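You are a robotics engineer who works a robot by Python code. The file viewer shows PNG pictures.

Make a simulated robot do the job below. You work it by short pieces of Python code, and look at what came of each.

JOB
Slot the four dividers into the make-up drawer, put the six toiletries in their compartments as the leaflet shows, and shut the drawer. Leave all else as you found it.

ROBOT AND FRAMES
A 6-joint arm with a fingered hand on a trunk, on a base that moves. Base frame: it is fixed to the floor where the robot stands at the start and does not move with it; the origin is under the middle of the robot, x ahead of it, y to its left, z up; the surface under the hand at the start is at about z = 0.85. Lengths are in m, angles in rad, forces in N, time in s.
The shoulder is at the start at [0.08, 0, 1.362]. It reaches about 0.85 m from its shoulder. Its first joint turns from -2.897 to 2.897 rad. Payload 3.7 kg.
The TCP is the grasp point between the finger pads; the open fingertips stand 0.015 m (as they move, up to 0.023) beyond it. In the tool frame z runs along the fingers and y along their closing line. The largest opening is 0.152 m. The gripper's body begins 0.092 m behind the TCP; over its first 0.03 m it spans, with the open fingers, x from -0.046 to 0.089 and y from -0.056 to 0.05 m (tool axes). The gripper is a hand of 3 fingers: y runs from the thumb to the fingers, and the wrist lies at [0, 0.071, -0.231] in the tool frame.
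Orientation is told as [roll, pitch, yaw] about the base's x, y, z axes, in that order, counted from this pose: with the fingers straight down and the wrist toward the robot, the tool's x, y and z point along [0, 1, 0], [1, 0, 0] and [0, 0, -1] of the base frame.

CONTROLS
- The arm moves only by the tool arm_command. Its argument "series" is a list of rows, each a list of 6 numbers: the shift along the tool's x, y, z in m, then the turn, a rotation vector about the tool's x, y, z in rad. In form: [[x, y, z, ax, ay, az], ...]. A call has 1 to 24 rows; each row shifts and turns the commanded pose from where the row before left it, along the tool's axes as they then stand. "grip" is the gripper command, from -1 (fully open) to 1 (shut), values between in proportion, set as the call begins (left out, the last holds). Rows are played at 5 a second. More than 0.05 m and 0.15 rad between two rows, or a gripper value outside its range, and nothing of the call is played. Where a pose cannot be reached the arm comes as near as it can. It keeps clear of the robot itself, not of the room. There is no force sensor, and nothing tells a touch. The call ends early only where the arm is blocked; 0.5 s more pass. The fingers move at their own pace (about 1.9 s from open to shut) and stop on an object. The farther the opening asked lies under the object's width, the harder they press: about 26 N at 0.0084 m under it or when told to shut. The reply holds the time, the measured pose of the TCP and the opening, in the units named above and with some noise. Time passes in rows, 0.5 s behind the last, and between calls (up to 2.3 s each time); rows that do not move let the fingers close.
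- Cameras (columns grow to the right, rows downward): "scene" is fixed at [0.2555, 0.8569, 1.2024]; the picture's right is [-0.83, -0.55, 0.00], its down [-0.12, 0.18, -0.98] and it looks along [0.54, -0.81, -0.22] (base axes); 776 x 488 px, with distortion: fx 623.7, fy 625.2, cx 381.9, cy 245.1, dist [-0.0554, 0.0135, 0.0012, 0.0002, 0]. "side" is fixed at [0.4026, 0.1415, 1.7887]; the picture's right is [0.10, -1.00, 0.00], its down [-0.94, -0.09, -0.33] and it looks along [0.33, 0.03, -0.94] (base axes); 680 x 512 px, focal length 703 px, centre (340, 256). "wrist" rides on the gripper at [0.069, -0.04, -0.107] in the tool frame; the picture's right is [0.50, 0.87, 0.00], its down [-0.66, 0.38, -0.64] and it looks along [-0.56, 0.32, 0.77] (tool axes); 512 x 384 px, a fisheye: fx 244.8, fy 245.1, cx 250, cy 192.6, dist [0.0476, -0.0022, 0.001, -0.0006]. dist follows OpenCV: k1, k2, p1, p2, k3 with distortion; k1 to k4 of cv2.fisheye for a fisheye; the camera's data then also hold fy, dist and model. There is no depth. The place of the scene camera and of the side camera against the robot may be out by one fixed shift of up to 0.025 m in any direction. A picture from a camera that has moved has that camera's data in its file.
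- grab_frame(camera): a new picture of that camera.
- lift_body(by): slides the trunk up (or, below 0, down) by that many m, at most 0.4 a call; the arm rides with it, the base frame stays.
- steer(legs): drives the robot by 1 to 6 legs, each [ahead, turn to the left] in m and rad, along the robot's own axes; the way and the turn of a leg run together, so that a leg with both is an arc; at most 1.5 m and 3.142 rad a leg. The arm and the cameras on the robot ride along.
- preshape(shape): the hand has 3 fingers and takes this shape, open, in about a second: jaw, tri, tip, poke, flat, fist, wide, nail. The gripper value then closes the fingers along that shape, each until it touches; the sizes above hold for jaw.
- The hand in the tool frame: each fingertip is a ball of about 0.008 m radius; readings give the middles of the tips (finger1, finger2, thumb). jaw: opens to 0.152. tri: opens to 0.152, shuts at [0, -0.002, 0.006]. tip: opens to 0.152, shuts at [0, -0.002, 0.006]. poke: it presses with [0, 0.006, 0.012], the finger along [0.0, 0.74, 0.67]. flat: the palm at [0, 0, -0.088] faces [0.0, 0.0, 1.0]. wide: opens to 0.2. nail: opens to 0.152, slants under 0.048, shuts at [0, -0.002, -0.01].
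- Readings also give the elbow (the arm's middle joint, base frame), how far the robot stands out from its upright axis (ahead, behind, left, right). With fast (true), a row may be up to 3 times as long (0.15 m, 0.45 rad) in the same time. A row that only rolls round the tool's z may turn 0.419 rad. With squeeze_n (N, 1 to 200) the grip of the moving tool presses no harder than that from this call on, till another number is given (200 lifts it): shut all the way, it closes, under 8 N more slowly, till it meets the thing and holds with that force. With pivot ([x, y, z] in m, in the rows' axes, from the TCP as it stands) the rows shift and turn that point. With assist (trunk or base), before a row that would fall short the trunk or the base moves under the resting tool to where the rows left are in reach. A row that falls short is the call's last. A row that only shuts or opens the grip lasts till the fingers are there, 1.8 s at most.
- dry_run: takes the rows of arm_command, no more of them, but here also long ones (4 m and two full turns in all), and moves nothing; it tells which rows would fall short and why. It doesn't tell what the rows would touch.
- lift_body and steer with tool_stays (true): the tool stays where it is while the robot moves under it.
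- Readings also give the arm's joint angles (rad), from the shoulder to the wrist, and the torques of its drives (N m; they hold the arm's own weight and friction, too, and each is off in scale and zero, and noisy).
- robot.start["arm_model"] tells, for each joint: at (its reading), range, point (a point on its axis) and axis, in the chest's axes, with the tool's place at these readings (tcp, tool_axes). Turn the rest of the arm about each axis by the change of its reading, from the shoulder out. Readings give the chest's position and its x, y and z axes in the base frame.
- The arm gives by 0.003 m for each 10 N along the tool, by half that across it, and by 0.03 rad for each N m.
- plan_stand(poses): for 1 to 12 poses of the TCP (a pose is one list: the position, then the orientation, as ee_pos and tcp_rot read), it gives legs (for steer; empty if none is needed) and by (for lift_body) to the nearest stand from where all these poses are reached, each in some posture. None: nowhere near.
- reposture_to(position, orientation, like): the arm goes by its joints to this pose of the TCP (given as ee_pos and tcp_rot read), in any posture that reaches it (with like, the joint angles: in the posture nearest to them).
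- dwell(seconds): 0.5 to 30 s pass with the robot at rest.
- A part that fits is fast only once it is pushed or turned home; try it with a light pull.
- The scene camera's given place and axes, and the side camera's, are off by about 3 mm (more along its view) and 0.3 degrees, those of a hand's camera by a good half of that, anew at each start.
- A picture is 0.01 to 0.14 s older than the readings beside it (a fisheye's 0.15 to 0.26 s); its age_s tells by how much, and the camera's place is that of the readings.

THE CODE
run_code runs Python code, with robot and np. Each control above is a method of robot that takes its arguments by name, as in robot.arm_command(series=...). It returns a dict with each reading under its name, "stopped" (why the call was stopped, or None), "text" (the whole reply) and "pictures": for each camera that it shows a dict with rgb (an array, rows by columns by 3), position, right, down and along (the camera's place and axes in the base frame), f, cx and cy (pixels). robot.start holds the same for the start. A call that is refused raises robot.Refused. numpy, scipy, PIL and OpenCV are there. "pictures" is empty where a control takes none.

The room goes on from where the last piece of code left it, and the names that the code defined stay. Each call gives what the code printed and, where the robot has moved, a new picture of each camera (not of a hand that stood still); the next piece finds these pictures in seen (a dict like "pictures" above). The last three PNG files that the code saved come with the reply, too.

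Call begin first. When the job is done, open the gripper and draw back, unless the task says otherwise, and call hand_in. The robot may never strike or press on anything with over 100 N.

Request:
begin()

```text
The code runs in /workdir/runs/start0.
time_s: 0.0
ee_pos: [0.4956, 0.3375, 1.0109]
tcp_rot: [-0.001, -0.002, 0.0]
gripper_width: 0.152
shape: jaw
fingertips: [[0.0729, 0.0417, 0.0058], [-0.0734, 0.0418, 0.0056], [0.0, -0.0848, 0.0056]]
joint angles: [-0.609, 1.353, 0.0, 0.04, 0.41, -1.965, 0.656]
joint torques: [-2.96, 17.46, 0.13, 5.44, 0.67, -0.9, 0.06]
elbow: [0.3629, 0.1951, 1.3226]
trunk travel left (down, up): [-0.722, 0.118]
robot x, y, heading: [-0.0016, 0.0001, 0.001]
stands out: [0.628, 0.268, 0.434, 0.304]
chest position: [0.0005, -0.0003, 1.3612]
chest axes: [[1.0, 0.0, 0.0], [0.0, 1.0, -0.0001], [0.0, 0.0001, 1.0]]
at 0 s; pictures: scene, wrist, side
```

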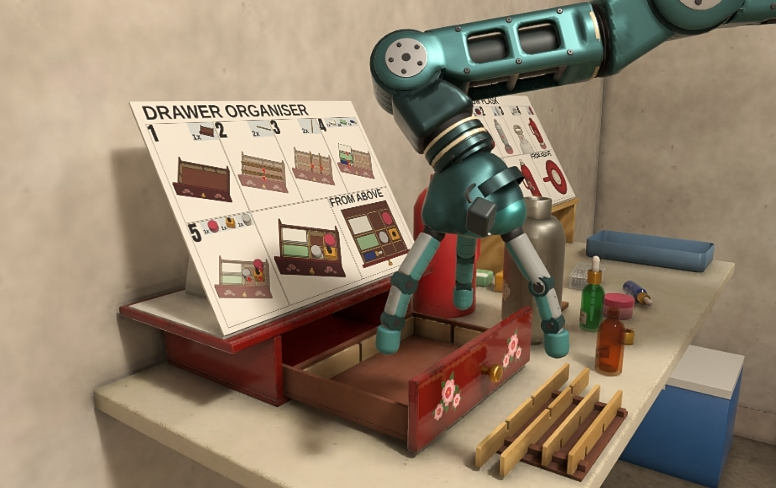

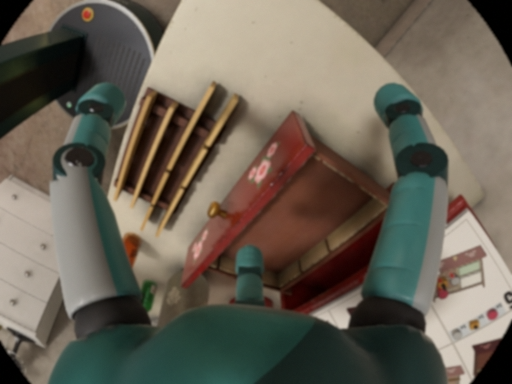

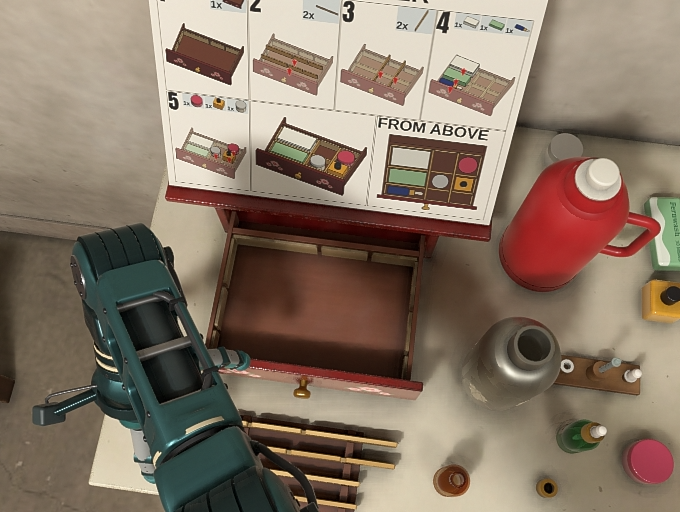

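```python
import cv2, json
from PIL import Image
s=robot.start
print({k:v for k,v in s.items() if k not in('pictures',)})
for k,p in s['pictures'].items():
    print(k,{a:b for a,b in p.items() if a!='rgb'})
def crop(p,box,sc,name):
    rgb=p['rgb'] if isinstance(p,dict) else p
    im=Image.fromarray(np.asarray(rgb).astype(np.uint8)).crop(box)
    im=im.resize((int(im.width*sc),int(im.height*sc)),Image.BICUBIC); im.save(name)
crop(s['pictures']['side'],(150,0,550,230),3.5,'a.png')
crop(s['pictures']['scene'],(120,90,430,340),4,'b.png')
crop(s['pictures']['scene'],(440,200,740,488),4,'c.png')
```

```text
{'stopped': None, 'text': 'time_s: 0.0\nee_pos: [0.4956, 0.3375, 1.0109]\ntcp_rot: [-0.001, -0.002, 0.0]\ngripper_width: 0.152\nshape: jaw\nfingertips: [[0.0729, 0.0417, 0.0058], [-0.0734, 0.0418, 0.0056], [0.0, -0.0848, 0.0056]]\njoint angles: [-0.609, 1.353, 0.0, 0.04, 0.41, -1.965, 0.656]\njoint torques: [-2.96, 17.46, 0.13, 5.44, 0.67, -0.9, 0.06]\nelbow: [0.3629, 0.1951, 1.3226]\ntrunk travel left (down, up): [-0.722, 0.118]\nrobot x, y, heading: [-0.0016, 0.0001, 0.001]\nstands out: [0.628, 0.268, 0.434, 0.304]\nchest position: [0.0005, -0.0003, 1.3612]\nchest axes: [[1.0, 0.0, 0.0], [0.0, 1.0, -0.0001], [0.0, 0.0001, 1.0]]', 'time_s': 0.0, 'ee_pos': [0.4956, 0.3375, 1.0109], 'tcp_rot': [-0.001, -0.002, 0.0], 'gripper_width': 0.152, 'shape': 'jaw', 'fingertips': [[0.0729, 0.0417, 0.0058], [-0.0734, 0.0418, 0.0056], [0.0, -0.0848, 0.0056]], 'joint angles': [-0.609, 1.353, 0.0, 0.04, 0.41, -1.965, 0.656], 'joint torques': [-2.96, 17.46, 0.13, 5.44, 0.67, -0.9, 0.06], 'elbow': [0.3629, 0.1951, 1.3226], 'trunk travel left (down, up)': [-0.722, 0.118], 'robot x, y, heading': [-0.0016, 0.0001, 0.001], 'stands out': [0.628, 0.268, 0.434, 0.304], 'chest position': [0.0005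, -0.0003, 1.3612], 'chest axes': [[1.0, 0.0, 0.0], [0.0, 1.0, -0.0001], [0.0, 0.0001, 1.0]], 'arm_model': {'at': [-0.60895, 1.3535, 0.0, 0.03997, 0.40945, -1.96542, 0.65589], 'range': [[-2.86234, 2.86234], [-1.15192, 2.16421], [0.0, 0.0], [0.03491, 2.56563], [-2.86234, 2.86234], [-2.00713, 0.95993], [-3.00197, 3.00197]], 'point': [[0.0799, -0.0002, 0.0983], [0.0799, -0.0002, 0.0001], [0.162, 0.057, -0.022], [0.3595, 0.1948, -0.0393], [0.4221, 0.2384, -0.0886], [0.5658, 0.3386, -0.1199], [0.5207, 0.3385, -0.1735]], 'axis': [[0.0, 0.0001, -1.0], [0.5719, -0.8203, -0.0001], [0.0, 0.0, 0.0], [0.5719, -0.8203, -0.0001], [0.8074, 0.563, -0.1763], [0.467, -0.7926, -0.392], [-0.6432, -0.0003, -0.7657]], 'slides': [False, False, False, False, False, False, False], 'tcp': [0.4949, 0.3385, -0.3505], 'tool_axes': [[-0.0001, 1.0, -0.0003], [1.0, 0.0001, -0.0005], [-0.0005, -0.0003, -1.0]]}}
scene {'position': array([0.2555, 0.8569, 1.2024]), 'right': array([-0.8319, -0.5549,  0.    ]), 'down': array([-0.1226,  0.1839, -0.9753]), 'along': array([ 0.5412, -0.8114, -0.221 ]), 'f': 623.7, 'cx': 381.9, 'cy': 245.1, 'fy': 625.2, 'dist': array([-0.0554,  0.0135,  0.0012,  0.0002,  0.    ]), 'model': 'radial', 'age_s': 0.113}
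wrist {'position': array([0.455 , 0.408 , 1.1177]), 'right': array([ 0.8661,  0.4999, -0.0015]), 'down': array([ 0.3837, -0.6628,  0.6429]), 'along': array([ 0.3204, -0.5573, -0.766 ]), 'f': 244.8, 'cx': 250.0, 'cy': 192.6, 'fy': 245.1, 'dist': array([ 0.0476, -0.0022,  0.001 , -0.0006]), 'model': 'fisheye', 'age_s': 0.229}
side {'position': array([0.4026, 0.1415, 1.7887]), 'right': array([ 0.0952, -0.9955,  0.    ]), 'down': array([-0.9399, -0.0899, -0.3294]), 'along': array([ 0.328 ,  0.0314, -0.9442]), 'f': 703.4, 'cx': 340.0, 'cy': 256.0, 'age_s': 0.112}
at 0 s; pictures: a.png, b.png, c.png
```

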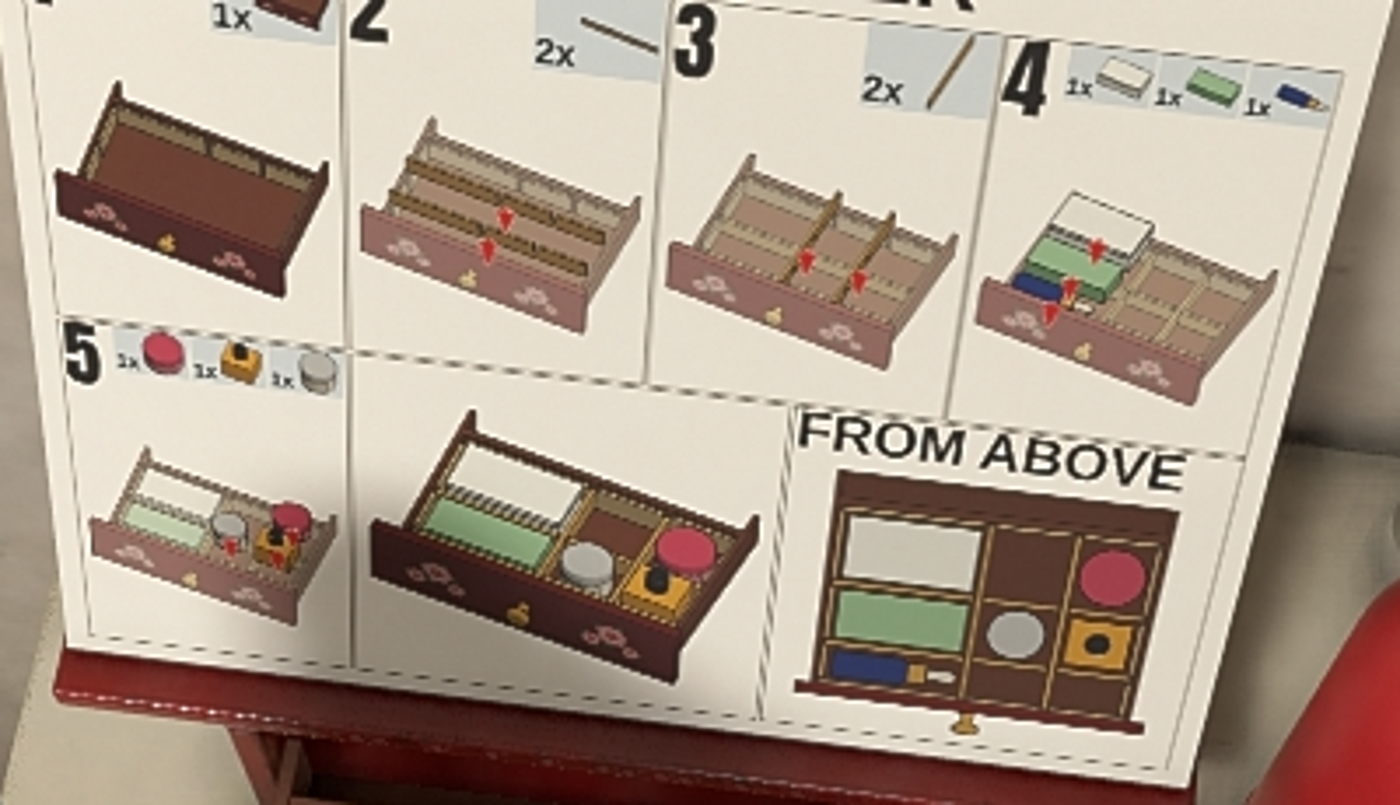

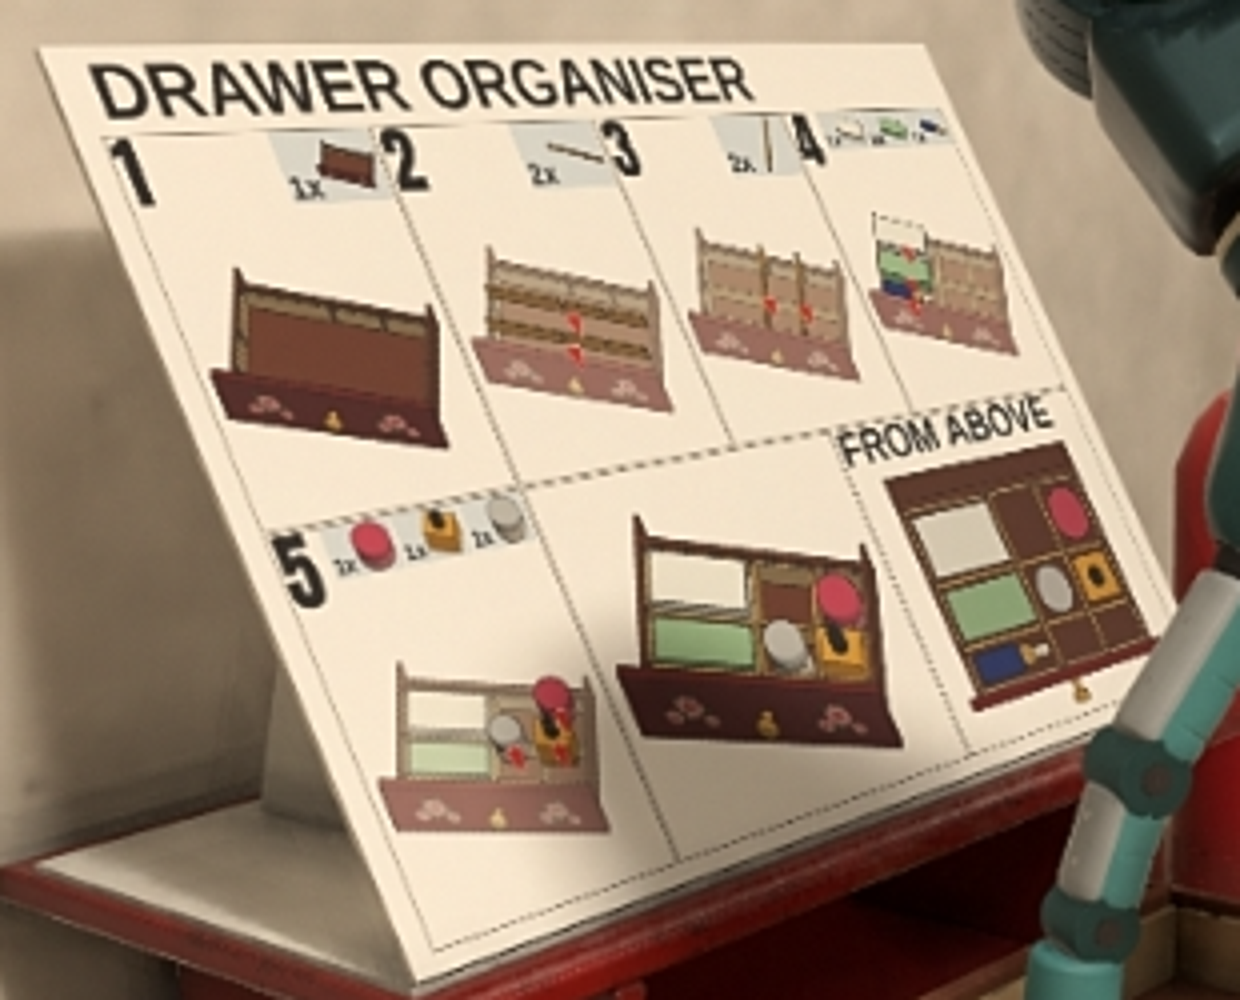

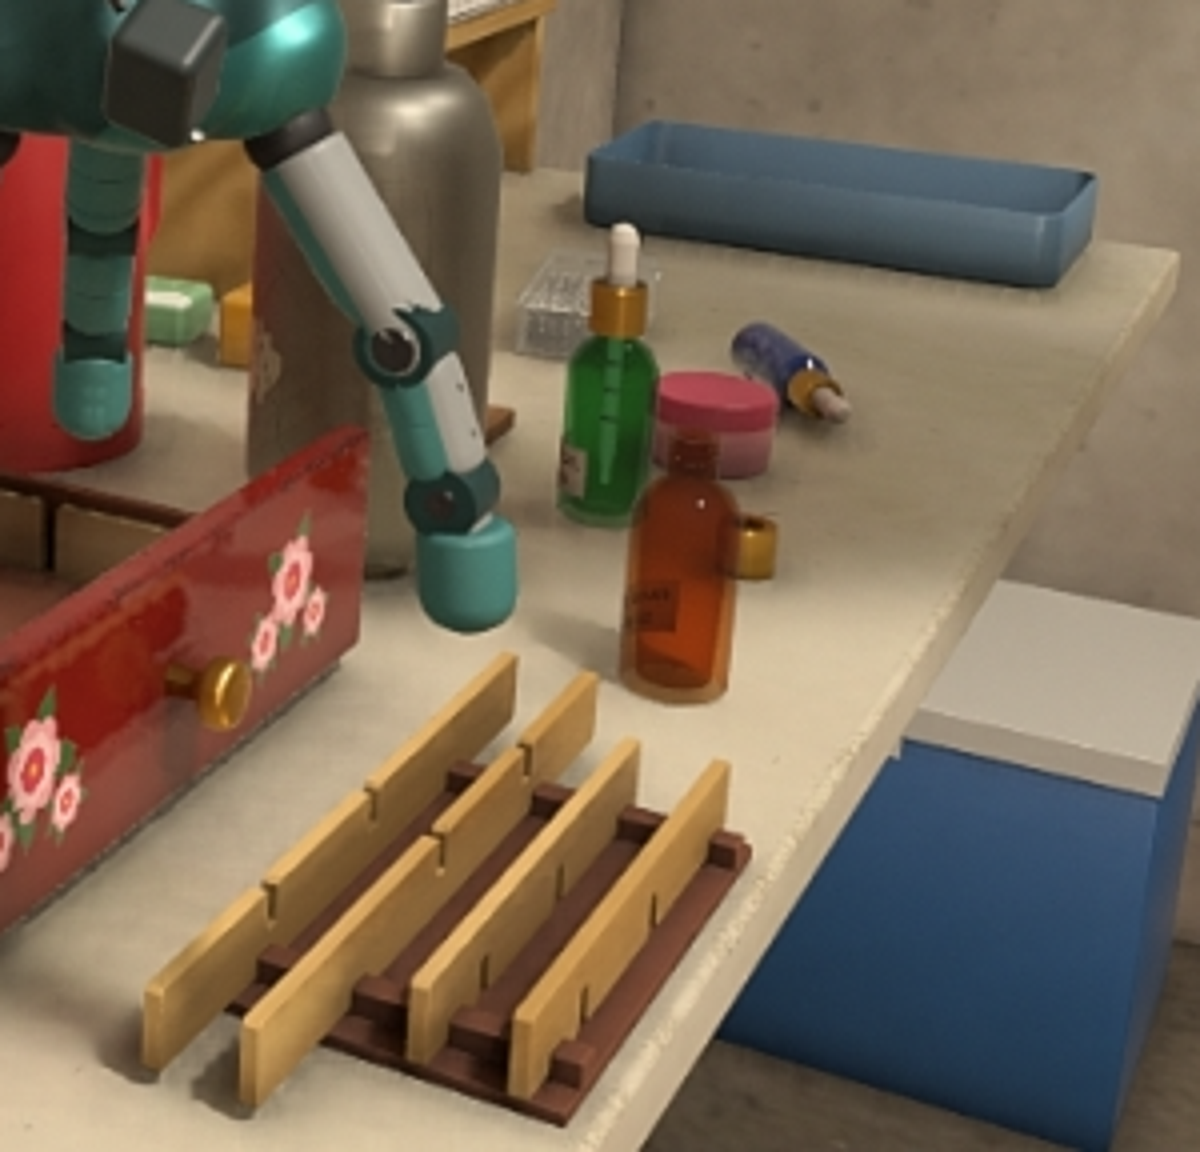

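```python
from scipy.spatial.transform import Rotation as Rot
from scipy.optimize import least_squares
np.set_printoptions(precision=4,suppress=True,linewidth=150)
R0=np.array([[0,1,0],[1,0,0],[0,0,-1.]]).T
def rpy2R(r): return Rot.from_euler('xyz',r).as_matrix()@R0
def R2rpy(R): return Rot.from_matrix(R@R0.T).as_euler('xyz')
S={'last':robot.start}
def upd(r):
    S['last']=r; return r
def pose():
    r=S['last']; return np.array(r['ee_pos']),rpy2R(r['tcp_rot'])
S['cp'],S['cR']=pose()
def sync():
    S['cp'],S['cR']=pose()
def rows_to(p0,Ra,p1,Rb,step=0.04,astep=0.12):
    rv=Rot.from_matrix(Ra.T@Rb).as_rotvec()
    n=int(max(1,np.ceil(np.linalg.norm(p1-p0)/step-1e-9),np.ceil(np.linalg.norm(rv)/astep-1e-9)))
    rows=[];R=Ra.copy();d=(p1-p0)/n
    for i in range(n):
        rows.append(list(map(float,np.r_[R.T@d,rv/n])))
        R=R@Rot.from_rotvec(rv/n).as_matrix()
    return rows
def brief(r):
    print('t',r['time_s'],'pos',r['ee_pos'],'rot',r['tcp_rot'],'w',r['gripper_width'],'stop',r['stopped'],'q',r['joint angles'])
def go(p=None,rpy=None,R=None,step=0.04,astep=0.12,quiet=False,**kw):
    p1=S['cp'].copy() if p is None else np.array(p,float)
    R1=R if R is not None else (S['cR'] if rpy is None else rpy2R(rpy))
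    rows=rows_to(S['cp'],S['cR'],p1,R1,step,astep)
    for i in range(0,len(rows),24):
        r=upd(robot.arm_command(series=rows[i:i+24],**kw))
        if r['stopped']:
            print('STOPPED',r['text']); sync(); return r
    S['cp'],S['cR']=p1,R1
    if not quiet: brief(r)
    return r
def rel(d,**kw): return go(S['cp']+np.array(d),**kw)
def proj(c,P,shift=None):
    P=np.atleast_2d(np.array(P,float))-np.array(c['position'])
    M=np.array([c['right'],c['down'],c['along']]); X=P@M.T
    fx=c['f'];fy=c.get('fy',fx); m=c.get('model')
    if m=='fisheye':
        r=np.hypot(X[:,0],X[:,1]);th=np.arctan2(r,X[:,2]);k=c['dist']
        td=th*(1+k[0]*th**2+k[1]*th**4+k[2]*th**6+k[3]*th**8)
        x=X[:,0]/np.maximum(r,1e-12)*td;y=X[:,1]/np.maximum(r,1e-12)*td
    else:
        x=X[:,0]/X[:,2];y=X[:,1]/X[:,2]
        if m=='radial':
            k1,k2,p1,p2,k3=c['dist'];r2=x*x+y*y;f=1+k1*r2+k2*r2**2+k3*r2**3
            x,y=x*f+2*p1*x*y+p2*(r2+2*x*x),y*f+p1*(r2+2*y*y)+2*p2*x*y
    return np.c_[fx*x+c['cx'],fy*y+c['cy']]
def ray(c,uv):
    fx=c['f'];fy=c.get('fy',fx); m=c.get('model')
    x=(uv[0]-c['cx'])/fx;y=(uv[1]-c['cy'])/fy
    if m=='fisheye':
        td=np.hypot(x,y);th=td;k=c['dist']
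        for i in range(20): th=td/(1+k[0]*th**2+k[1]*th**4+k[2]*th**6+k[3]*th**8)
        d=np.array([x/max(td,1e-12)*np.sin(th),y/max(td,1e-12)*np.sin(th),np.cos(th)])
    else:
        if m=='radial':
            x,y=cv2.undistortPoints(np.array([[[x,y]]],float),np.eye(3),np.array(c['dist']))[0,0]
        d=np.array([x,y,1.])
    M=np.array([c['right'],c['down'],c['along']]);d=M.T@d
    return d/np.linalg.norm(d)
def onz(c,uv,z):
    d=ray(c,uv);o=np.array(c['position']);return o+d*(z-o[2])/d[2]
def tri(obs):
    A=np.zeros((3,3));b=np.zeros(3)
    for c,uv in obs:
        d=ray(c,uv);M=np.eye(3)-np.outer(d,d);A+=M;b+=M@np.array(c['position'])
    P=np.linalg.solve(A,b)
    return P,[np.round(proj(c,P)[0]-uv,1) for c,uv in obs]
def grab(cam):
    r=robot.grab_frame(camera=cam); return r['pictures'][cam]
r=go([0.4956,0.3375,1.12],[0,0,0])
print(r['text'], r['pictures'].keys())
r=go([0.42,0.52,1.15],[0,0,0])
```

```text
t 0.6 pos [0.4945, 0.3391, 1.0244] rot [-0.002, 0.0, 0.0] w 0.152 stop None q [-0.609, 1.382, 0.0, 0.019, 0.412, -1.974, 0.66]
time_s: 0.6
ee_pos: [0.4945, 0.3391, 1.0244]
tcp_rot: [-0.002, 0.0, 0.0]
gripper_width: 0.152
shape: jaw
fingertips: [[0.0729, 0.0417, 0.0058], [-0.0734, 0.0418, 0.0056], [0.0, -0.0848, 0.0056]]
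joint angles: [-0.609, 1.382, 0.0, 0.019, 0.412, -1.974, 0.66]
joint torques: [-2.65, 16.94, 0.33, 5.69, 0.68, -0.97, 0.1]
elbow: [0.3621, 0.1968, 1.3299]
out of reach, approached as far as the arm can: row 1 (row 1: joint 3, 5 at its end (1 is at the shoulder); short by 0.025 m and 0.0 rad)
joints allow a turn about the tool's z of: [0.0, 0.0]
trunk travel left (down, up): [-0.722, 0.118]
robot x, y, heading: [-0.0016, 0.0001, 0.001]
stands out: [0.629, 0.268, 0.435, 0.304]
chest position: [0.0002, -0.0005, 1.3612]
chest axes: [[1.0, 0.0, 0.0002], [0.0, 1.0, 0.0], [-0.0002, 0.0, 1.0]] dict_keys([])
t 1.4 pos [0.4824, 0.3649, 1.0281] rot [-0.001, 0.0, 0.0] w 0.152 stop None q [-0.656, 1.339, 0.0, 0.138, 0.45, -2.023, 0.742]
at 1 s; pictures: scene, wrist, side
```

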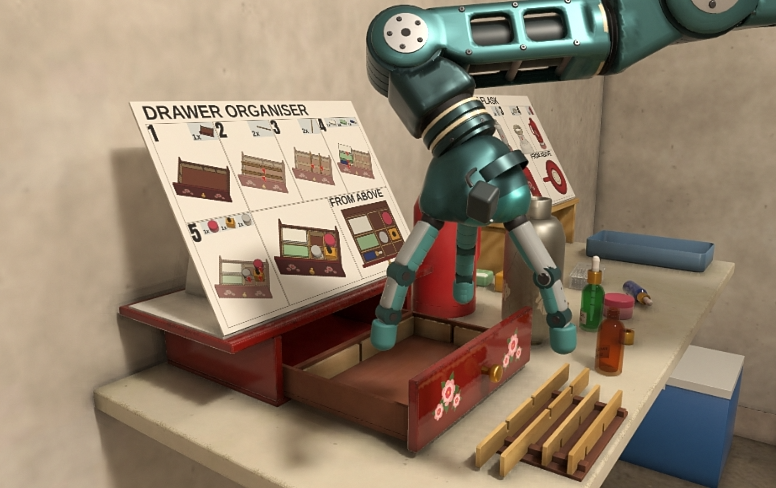

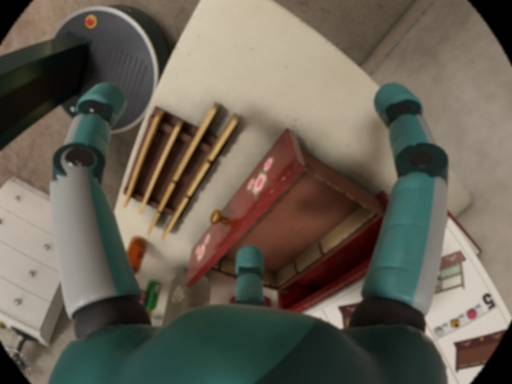

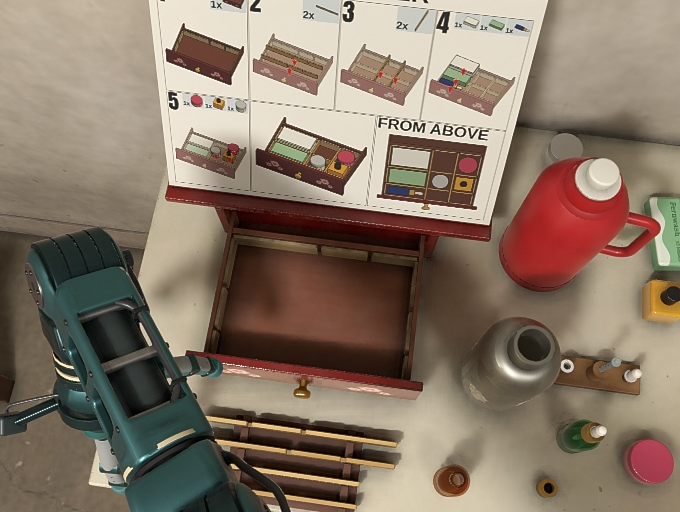

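```python
AM=robot.start['arm_model']
q0=np.array(AM['at']);AX=np.array(AM['axis']);PT=np.array(AM['point']);RG=np.array(AM['range'])
T0p=np.array(AM['tcp']);T0R=np.array(AM['tool_axes']).T
JI=[0,1,3,4,5,6]
def fk_chest(q,pts=False):
    R=np.eye(3);t=np.zeros(3);out=[]
    for i in range(7):
        out.append(R@PT[i]+t)
        if i==2: continue
        Ri=Rot.from_rotvec(AX[i]/np.linalg.norm(AX[i])*(q[i]-q0[i])).as_matrix()
        ti=PT[i]-Ri@PT[i]
        t=R@ti+t;R=R@Ri
    if pts: return np.array(out+[R@T0p+t])
    return R@T0p+t,R@T0R
def chest():
    r=S['last'];return np.array(r['chest position']),np.array(r['chest axes']).T
def fk(q,ch=None):
    cp,cR=ch or chest();p,R=fk_chest(q);return cp+cR@p,cR@R
def ik(p,R,qi,ch=None):
    ch=ch or chest()
    def f(x):
        q=np.zeros(7);q[JI]=x;pp,RR=fk(q,ch)
        return np.r_[pp-p,0.3*Rot.from_matrix(RR@R.T).as_rotvec()]
    x0=np.clip(np.array(qi)[JI],RG[JI,0]+1e-4,RG[JI,1]-1e-4)
    s=least_squares(f,x0,bounds=(RG[JI,0],RG[JI,1]),max_nfev=60)
    q=np.zeros(7);q[JI]=s.x
    return q,np.linalg.norm(s.fun)
def margin(q): return np.min(np.minimum(q-RG[:,0],RG[:,1]-q)[JI])
sync()
q=np.array(S['last']['joint angles']);print(fk(q),pose())
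print(S['last']['text'])
ch=chest()
for dz in (0,0.11):
  chh=(ch[0]+[0,0,dz],ch[1])
  for P in ([0.45,0.2,0.9],[0.45,0.2,1.0],[0.62,0.15,0.9],[0.62,0.15,1.0]):
    out=[]
    for yaw in np.arange(-180,180,45):
        best=None
        for qi in ([-0.3,1,0,1,0,-1,0],[-0.3,1,0,1,0,-1,2],[-0.3,1,0,1,0,-1,-2]):
            qq,e=ik(np.array(P),rpy2R([0,0,np.radians(yaw)]),qi,chh)
            if e<1e-3 and (best is None or margin(qq)>margin(best)): best=qq
        out.append((int(yaw),None if best is None else list(np.round(best[JI],2))))
    print(dz,P)
    for o in out: print('   ',o[0],None if o[1] is None else np.array(o[1]))
```

```text
(array([0.4833, 0.3631, 1.027 ]), array([[ 0.0005,  1.    , -0.0013],
       [ 1.    , -0.0005, -0.002 ],
       [-0.002 , -0.0013, -1.    ]])) (array([0.4824, 0.3649, 1.0281]), array([[ 0.   ,  1.   ,  0.   ],
       [ 1.   ,  0.   , -0.001],
       [-0.001,  0.   , -1.   ]]))
time_s: 1.4
ee_pos: [0.4824, 0.3649, 1.0281]
tcp_rot: [-0.001, 0.0, 0.0]
gripper_width: 0.152
shape: jaw
fingertips: [[0.0729, 0.0417, 0.0058], [-0.0734, 0.0418, 0.0056], [0.0, -0.0848, 0.0056]]
joint angles: [-0.656, 1.339, 0.0, 0.138, 0.45, -2.023, 0.742]
joint torques: [-2.75, 17.92, 0.09, 5.27, 0.72, -0.75, 0.0]
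elbow: [0.351, 0.2104, 1.3163]
out of reach, approached as far as the arm can: row 1 (row 1: joint 5 at its end (1 is at the shoulder); short by 0.011 m and 0.0 rad)
joints allow a turn about the tool's z of: [0.0, 0.0]
trunk travel left (down, up): [-0.722, 0.118]
robot x, y, heading: [-0.0016, 0.0001, 0.001]
stands out: [0.616, 0.268, 0.46, 0.304]
chest position: [0.0009, -0.0008, 1.3612]
chest axes: [[1.0, 0.0, -0.0004], [0.0, 1.0, 0.0003], [0.0004, -0.0003, 1.0]]
0 [0.45, 0.2, 0.9]
    -180 [-0.59  0.23  1.83 -0.37 -1.46 -2.63]
    -135 [-0.44  0.21  1.86  0.22 -1.41  2.84]
    -90 [-0.34  0.32  1.7   0.66 -1.71  2.11]
    -45 None
    0 None
    45 None
    90 None
    135 [-0.67  0.36  1.64 -0.72 -1.82 -1.94]
0 [0.45, 0.2, 1.0]
    -180 [-0.59  0.38  2.03 -0.38 -1.79 -2.75]
    -135 [-0.44  0.37  2.06  0.22 -1.76  2.92]
    -90 [-0.34  0.46  1.9   0.72 -1.97  2.33]
    -45 None
    0 None
    45 None
    90 None
    135 None
0 [0.62, 0.15, 0.9]
    -180 [-0.31  0.63  1.17 -0.22 -1.13 -2.81]
    -135 [-0.2   0.66  1.12  0.39 -1.19  2.52]
    -90 [-0.15  0.87  0.69  0.69 -1.47  1.68]
    -45 None
    0 None
    45 None
    90 None
    135 [-0.39  0.78  0.87 -0.65 -1.39 -1.93]
0 [0.62, 0.15, 1.0]
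    -180 [-0.31  0.71  1.4  -0.2  -1.44 -2.87]
    -135 [-0.2   0.74  1.35  0.36 -1.48  2.64]
    -90 [-0.15  0.89  1.03  0.7  -1.75  1.91]
    -45 None
    0 None
    45 None
    90 [-0.39  1.09  0.59 -0.68 -1.91 -1.34]
    135 [-0.39  0.83  1.16 -0.64 -1.65 -2.13]
0.11 [0.45, 0.2, 0.9]
    -180 [-0.59  0.18  1.48 -0.42 -1.09 -2.46]
    -135 [-0.44  0.16  1.51  0.26 -1.02  2.74]
    -90 [-0.34  0.28  1.34  0.66 -1.39  1.86]
    -45 [-0.35  0.47  1.03  0.64 -1.79  1.18]
    0 [-0.43  0.66  0.69  0.3  -1.98  0.46]
    45 [-0.54  0.69  0.63 -0.17 -2.   -0.26]
    90 [-0.63  0.53  0.93 -0.57 -1.87 -0.99]
    135 [-0.67  0.33  1.26 -0.69 -1.51 -1.68]
0.11 [0.45, 0.2, 1.0]
    -180 [-0.59  0.22  1.81 -0.37 -1.43 -2.61]
    -135 [-0.44  0.2   1.83  0.22 -1.37  2.83]
    -90 [-0.34  0.31  1.67  0.66 -1.68  2.09]
    -45 None
    0 None
    45 None
    90 None
    135 [-0.67  0.35  1.61 -0.71 -1.79 -1.92]
0.11 [0.62, 0.15, 0.9]
    -180 [-0.31  0.72  0.58 -0.33 -0.64 -2.63]
    -135 [-0.2   0.79  0.42  0.59 -0.69  2.2 ]
    -90 None
    -45 None
    0 None
    45 None
    90 None
    135 None
0.11 [0.62, 0.15, 1.0]
    -180 [-0.31  0.63  1.13 -0.22 -1.1  -2.8 ]
    -135 [-0.2   0.65  1.08  0.4  -1.16  2.51]
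    -90 [-0.15  0.88  0.63  0.7  -1.43  1.64]
    -45 None
    0 None
    45 None
    90 None
    135 [-0.39  0.79  0.83 -0.65 -1.35 -1.91]
at 1 s; pictures: none, as the robot has not moved
```

```python
def short(r): return ('out of reach' in r['text']) or bool(r['stopped'])
def go(p=None,rpy=None,R=None,step=0.04,astep=0.12,quiet=False,**kw):
    p1=S['cp'].copy() if p is None else np.array(p,float)
    R1=R if R is not None else (S['cR'] if rpy is None else rpy2R(rpy))
    rows=rows_to(S['cp'],S['cR'],p1,R1,step,astep)
    for i in range(0,len(rows),24):
        r=upd(robot.arm_command(series=rows[i:i+24],**kw))
        if short(r):
            print('SHORT/STOPPED',r['text']); sync(); raise RuntimeError('short')
    S['cp'],S['cR']=p1,R1
    if not quiet: brief(r)
    return r
def check(p1,R1,p0=None,Ra=None,q=None,ch=None,n=8,verbose=True):
    p0=S['cp'] if p0 is None else np.array(p0);Ra=S['cR'] if Ra is None else Ra
    q=np.array(S['last']['joint angles']) if q is None else q
    rv=Rot.from_matrix(Ra.T@R1).as_rotvec();worst=0;mm=9
    for t in np.linspace(0,1,n+1)[1:]:
        q,e=ik(p0+t*(np.array(p1)-p0),Ra@Rot.from_rotvec(t*rv).as_matrix(),q,ch);worst=max(worst,e);mm=min(mm,margin(q))
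    if verbose: print('check err %.4f margin %.2f'%(worst,mm),q)
    return q,worst,mm
r=upd(robot.lift_body(by=0.11));sync();brief(r)
q,_,_=check([0.44,0.44,1.11],rpy2R([0,0,-1.6]))
q,_,_=check([0.35,0.5,1.11],rpy2R([0,0,-2.4]),[0.44,0.44,1.11],rpy2R([0,0,-1.6]),q)
```

```text
t 4.7 pos [0.4816, 0.3647, 1.1383] rot [-0.001, -0.002, 0.0] w 0.152 stop None q [-0.656, 1.353, 0.0, 0.117, 0.45, -2.016, 0.737]
check err 0.0597 margin 0.00 [-0.7966  1.3333  0.      0.0349  0.5583 -1.0194  2.1878]
check err 0.1270 margin 0.00 [-0.9452  1.3078  0.      0.0349  0.2322 -0.7714  3.002 ]
at 5 s; pictures: scene, wrist, side
```

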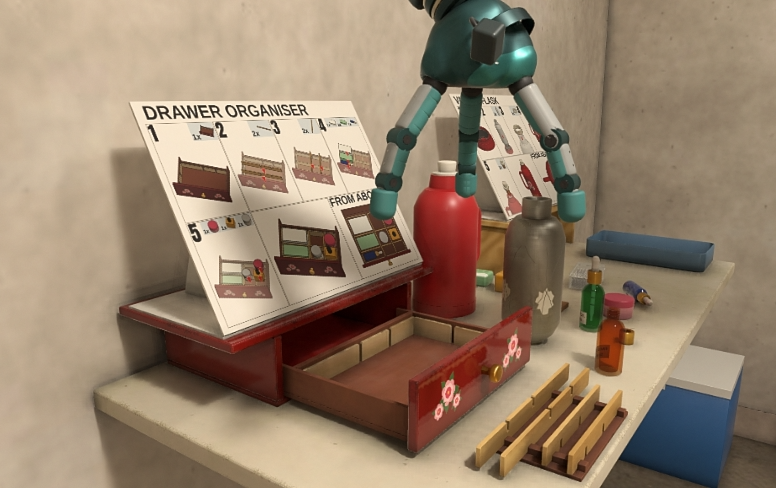

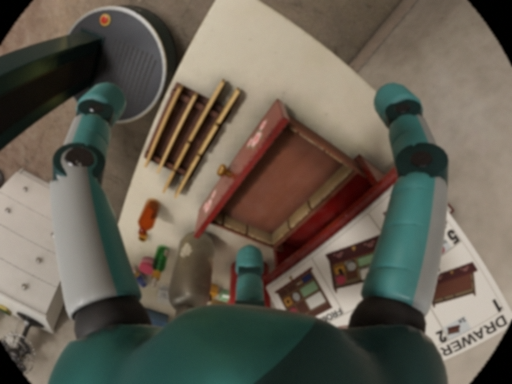

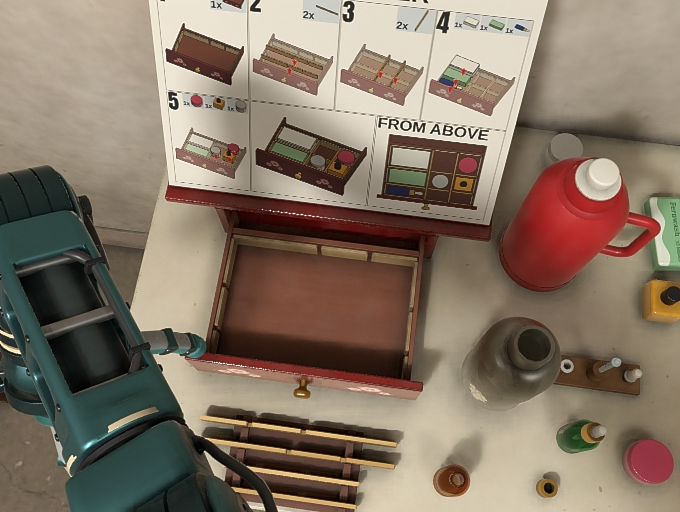

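```python
sd=seen['side'];sc=seen['scene']
for n,a,b in [('front top R',(422,383),(531,307)),('knob',(302,393),(495,374)),('long1 R top',(402,443),(568,364)),('long1 L top',(201,418),(478,447)),('thermos cap',(598,176),(445,162)),('flask mouth',(533,345),(537,199)),('green tip',(600,430),(596,257)),('pink top',(652,461),(619,298)),('lid L',(166,190),(232,346)),('amber top',(455,478),(612,308))]:
    print(n,*tri([(sd,a),(sc,b)]))
for n,a in [('grey jar',(565,147)),('yellow',(665,297)),('green box',(665,230))]: print(n,onz(sd,a,0.875))
qq,e=ik(np.array([0.36,0.42,1.14]),rpy2R([0,0,-1.6]),[-0.8,0.5,0,1.5,0.5,-1.5,2]);print(qq,e)
print(robot.dry_run(series=rows_to(S['cp'],S['cR'],np.array([0.36,0.42,1.14]),rpy2R([0,0,-1.6]),0.2,0.4))['text'])
```

```text
front top R [0.5447 0.0539 0.927 ] [array([0.6, 2.7]), array([-2.5, -0.5])]
knob [0.5281 0.2022 0.8859] [array([-0.1, -0.3]), array([0.3, 0. ])]
long1 R top [0.4799 0.0693 0.862 ] [array([0. , 0.3]), array([-0.4, -0.1])]
long1 L top [0.4881 0.33   0.8643] [array([-0.3, -1.3]), array([1.5, 0.4])]
thermos cap [ 0.7607 -0.1019  1.1037] [array([-1. , -2.8]), array([1.7, 0.5])]
flask mouth [ 0.5759 -0.0447  1.0632] [array([-0.1, -0.3]), array([0.1, 0. ])]
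green tip [ 0.5081 -0.1478  0.9616] [array([-0. , -0.2]), array([ 0.1, -0. ])]
pink top [ 0.4873 -0.2437  0.8706] [array([0.1, 0.2]), array([-0.2, -0.1])]
lid L [0.7644 0.4051 0.9387] [array([1.5, 2.6]), array([-3.2, -1.5])]
amber top [0.4412 0.011  0.9317] [array([-0. , -0.3]), array([ 0.2, -0. ])]
grey jar [ 0.9183 -0.1379  0.875 ]
yellow [ 0.7034 -0.2699  0.875 ]
green box [ 0.8013 -0.2754  0.875 ]
[-0.8989  0.6433  0.      1.6887  0.4006 -1.7272  2.6867] 3.2498365611470264e-13
would fall short: row 1, 2, 3, 4, 5 (row 1: joint 3 at its end (1 is at the shoulder); short by 0.023 m and 0.262 rad; another posture of the arm reaches the last pose; with assist the robot looks for a place from which the rows are in reach)
fingertips at the last pose, as now bent (base frame): [[0.433, 0.376, 1.134], [0.287, 0.381, 1.134], [0.363, 0.505, 1.134]]
at 5 s; pictures: scene, wrist, side
```

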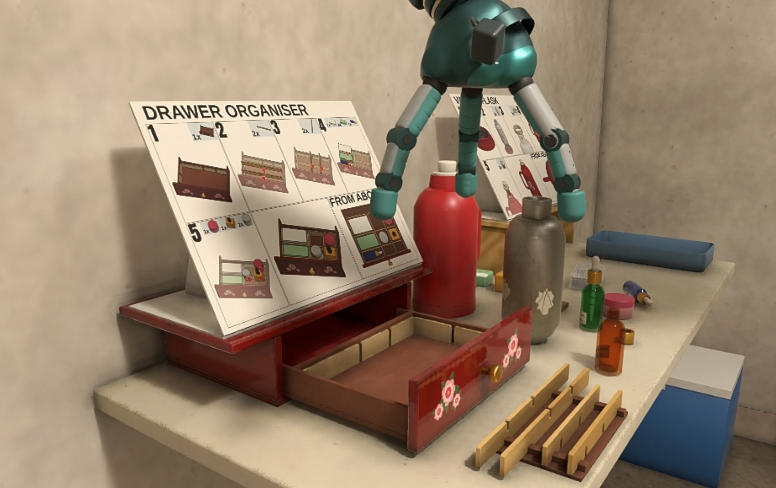

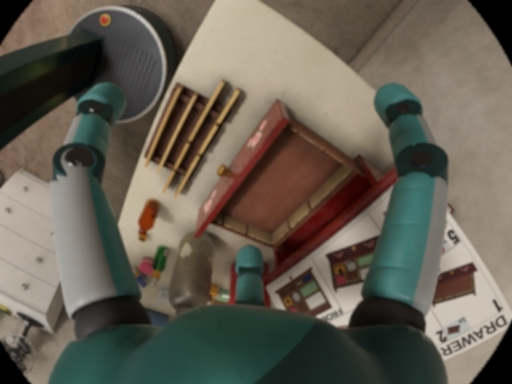

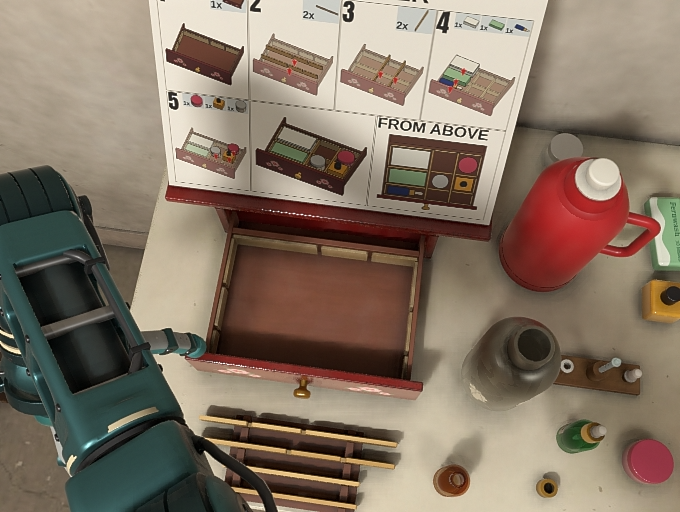

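```python
CAL=[]  # (picture dict, readings)
CAL.append((dict(seen),S['last']))
r=upd(robot.reposture_to(position=[0.36,0.42,1.14],orientation=[0,0,-1.6],like=list(map(float,qq))));sync();print(r['text'])
```

```text
time_s: 7.8
ee_pos: [0.3607, 0.4202, 1.1398]
tcp_rot: [0.002, 0.0, -1.6]
gripper_width: 0.152
shape: jaw
fingertips: [[0.0729, 0.0417, 0.0058], [-0.0734, 0.0418, 0.0056], [0.0, -0.0848, 0.0056]]
joint angles: [-0.901, 0.632, 0.0, 1.686, 0.398, -1.712, 2.681]
joint torques: [-2.8, 13.37, 0.21, 5.73, 0.54, 0.19, 0.02]
elbow: [0.2226, 0.1815, 1.2211]
trunk travel left (down, up): [-0.832, 0.008]
robot x, y, heading: [-0.0016, 0.0001, 0.001]
stands out: [0.456, 0.268, 0.514, 0.304]
chest position: [0.0001, -0.0006, 1.4739]
chest axes: [[1.0, 0.0, 0.0], [0.0, 1.0, -0.0001], [0.0, 0.0001, 1.0]]
at 8 s; pictures: scene, wrist, side
```

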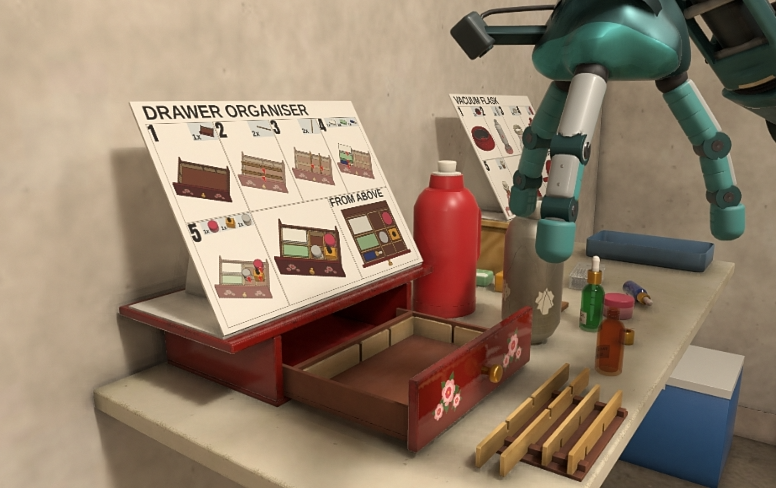

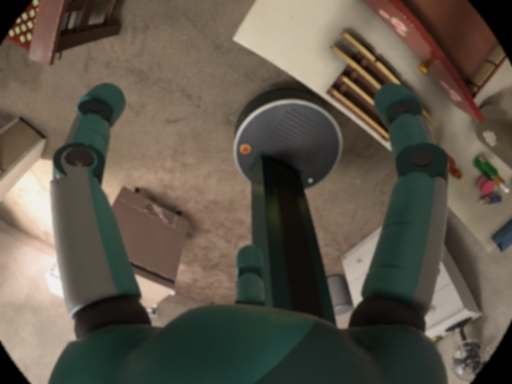

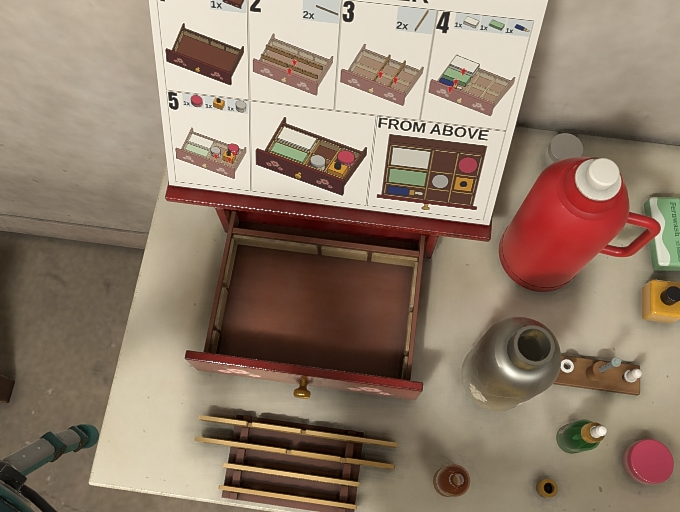

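```python
CAL.append((dict(seen),S['last']))
def avg(cam,n=6):
    ps=[grab(cam) for i in range(n)]
    c=dict(ps[-1]);c['rgb']=np.mean([p['rgb'].astype(float) for p in ps],0);return c
SD0=avg('side',8);SC0=avg('scene',8)
from PIL import ImageDraw
def zoom(c,box,sc,name,pts=None,gamma=1.0,grid=10,lines=None):
    rgb=np.asarray(c['rgb']).astype(float)
    rgb=255*(np.clip(rgb,0,255)/255)**gamma
    x0,y0,x1,y1=[int(round(v)) for v in box]
    im=Image.fromarray(rgb.round().astype(np.uint8)).crop((x0,y0,x1,y1))
    im=im.resize((int(im.width*sc),int(im.height*sc)),Image.BICUBIC)
    d=ImageDraw.Draw(im)
    f=lambda u,v:((u-x0+0.5)*sc,(v-y0+0.5)*sc)
    if grid:
        for u in range((x0//grid+1)*grid,x1,grid):
            X=f(u,0)[0];d.line([X,0,X,6],fill=(0,255,255));
            if u%(2*grid)==0:d.text((X-8,7),str(u),fill=(0,255,255))
        for v in range((y0//grid+1)*grid,y1,grid):
            Y=f(0,v)[1];d.line([0,Y,6,Y],fill=(0,255,255));
            if v%(2*grid)==0:d.text((8,Y-5),str(v),fill=(0,255,255))
    if pts is not None:
        for u,v in pts:
            X,Y=f(u,v);d.line([X-5,Y,X+5,Y],fill=(0,255,0));d.line([X,Y-5,X,Y+5],fill=(0,255,0))
    if lines is not None:
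        for L in lines:
            d.line([f(u,v) for u,v in L],fill=(0,255,255))
    if name: im.save(name)
    return im
zoom(SD0,(180,200,440,410),5,'a.png',gamma=0.7)
zoom(SD0,(185,400,415,512),6,'b.png',gamma=0.8)
zoom(SC0,(270,290,550,460),5,'c.png',gamma=0.7)
```

```text
at 8 s; pictures: a.png, b.png, c.png
```

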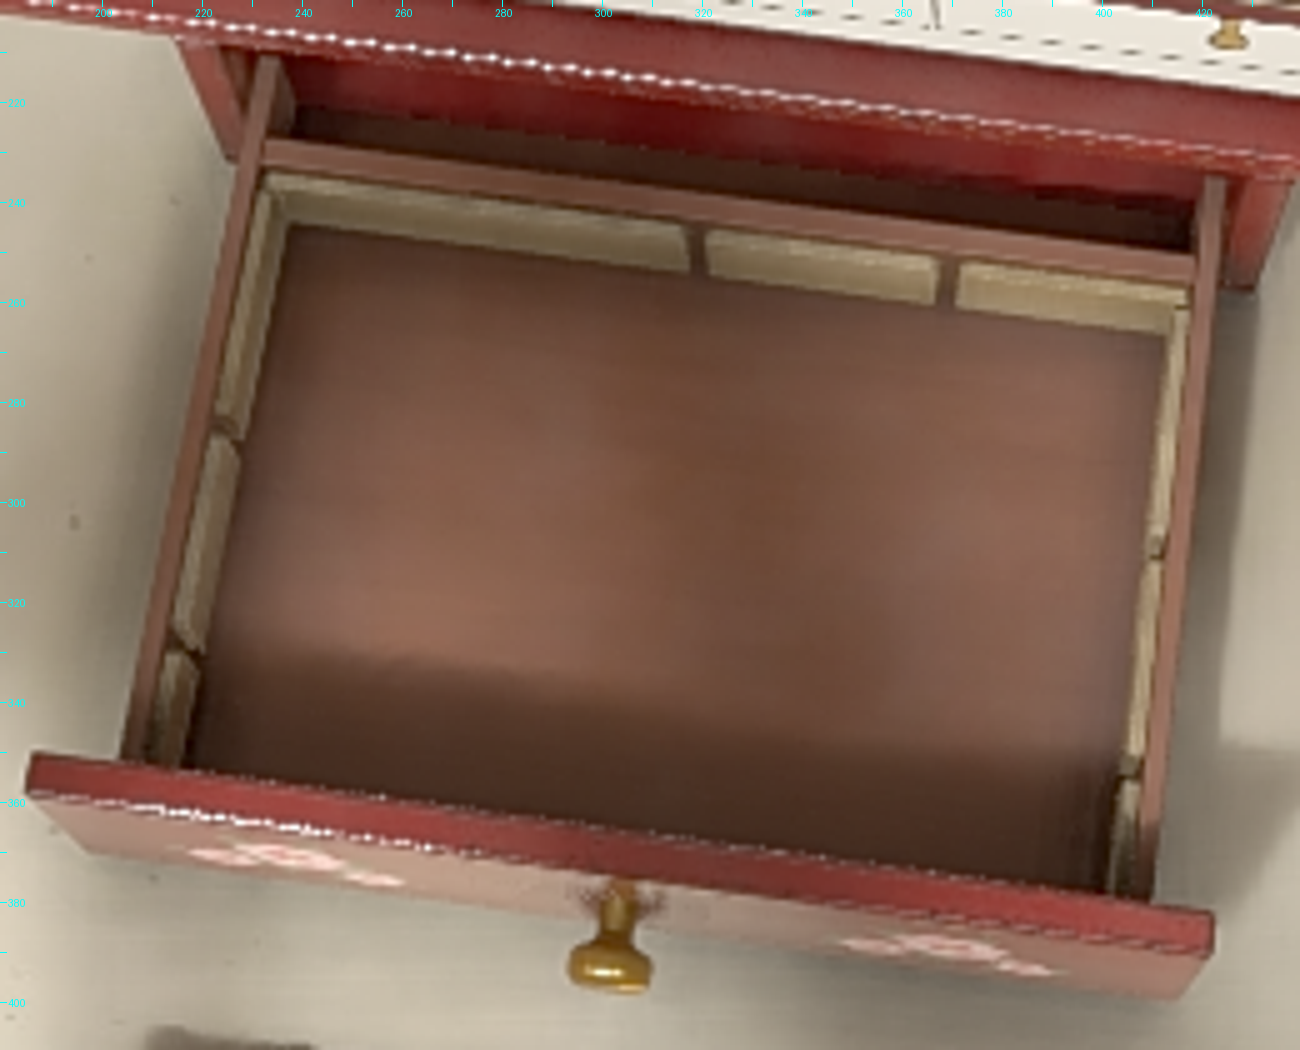

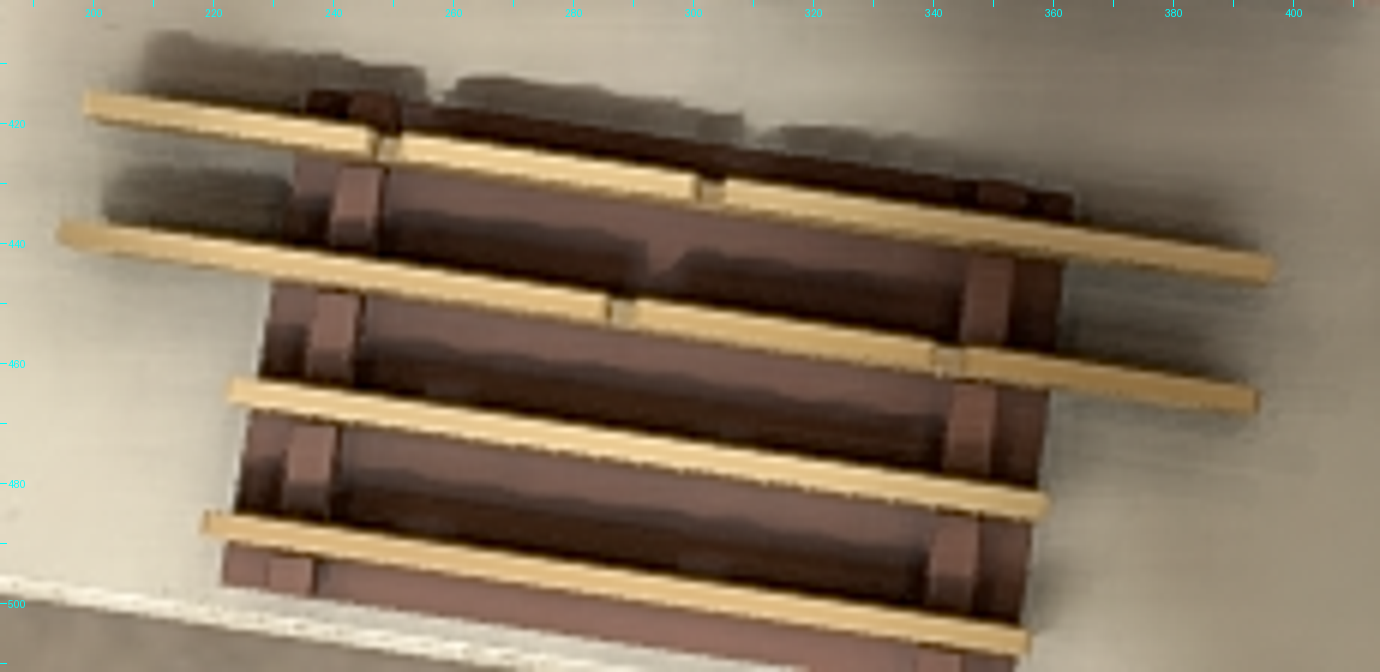

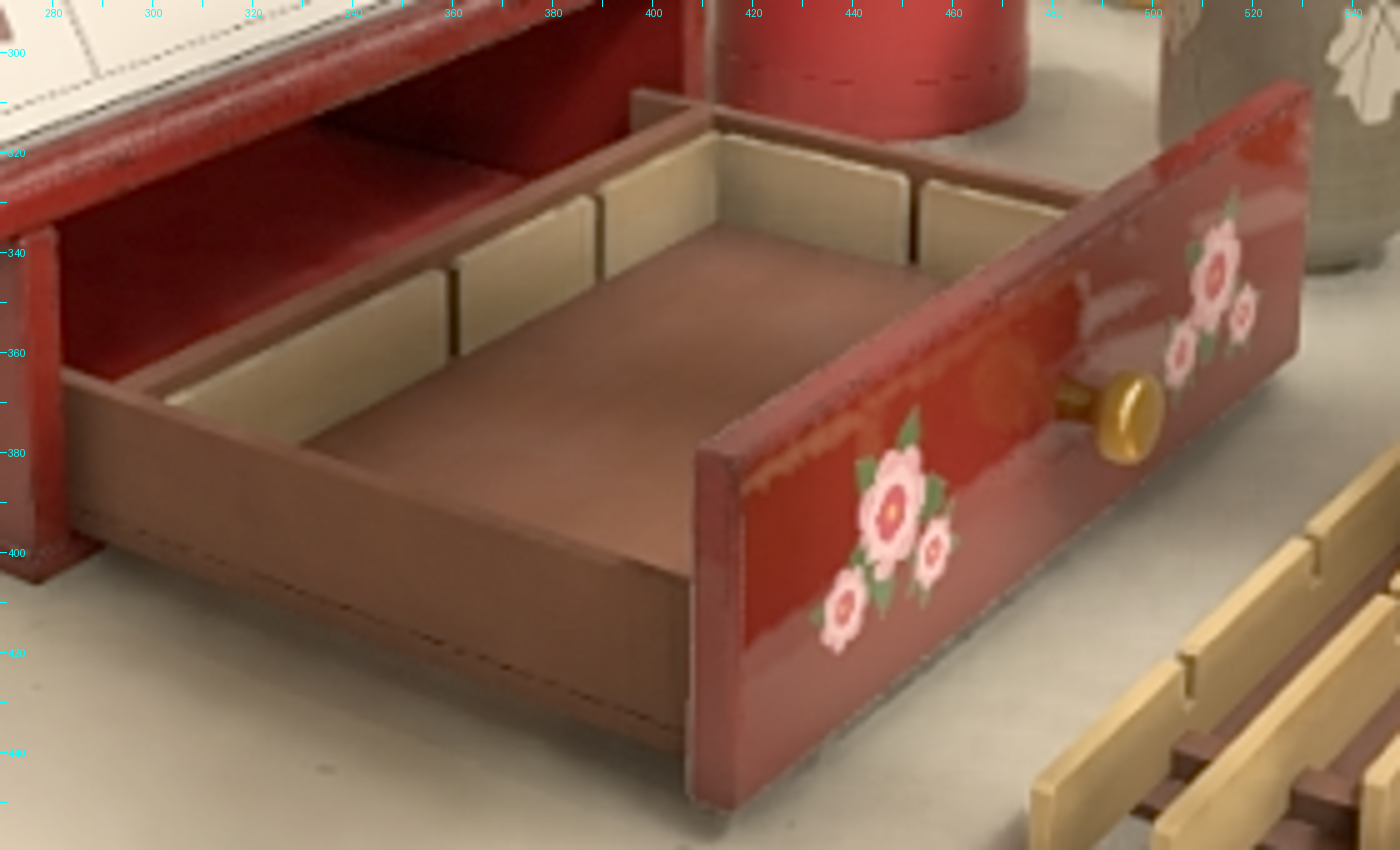

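```python
zoom(SC0,(465,355,640,488),8,'a.png',gamma=0.8)
zoom(SD0,(370,110,500,220),10,'b.png',gamma=0.8)
zoom(SD0,(440,100,680,512),3,'c.png',gamma=0.8)
```

```text
at 8 s; pictures: a.png, b.png, c.png
```

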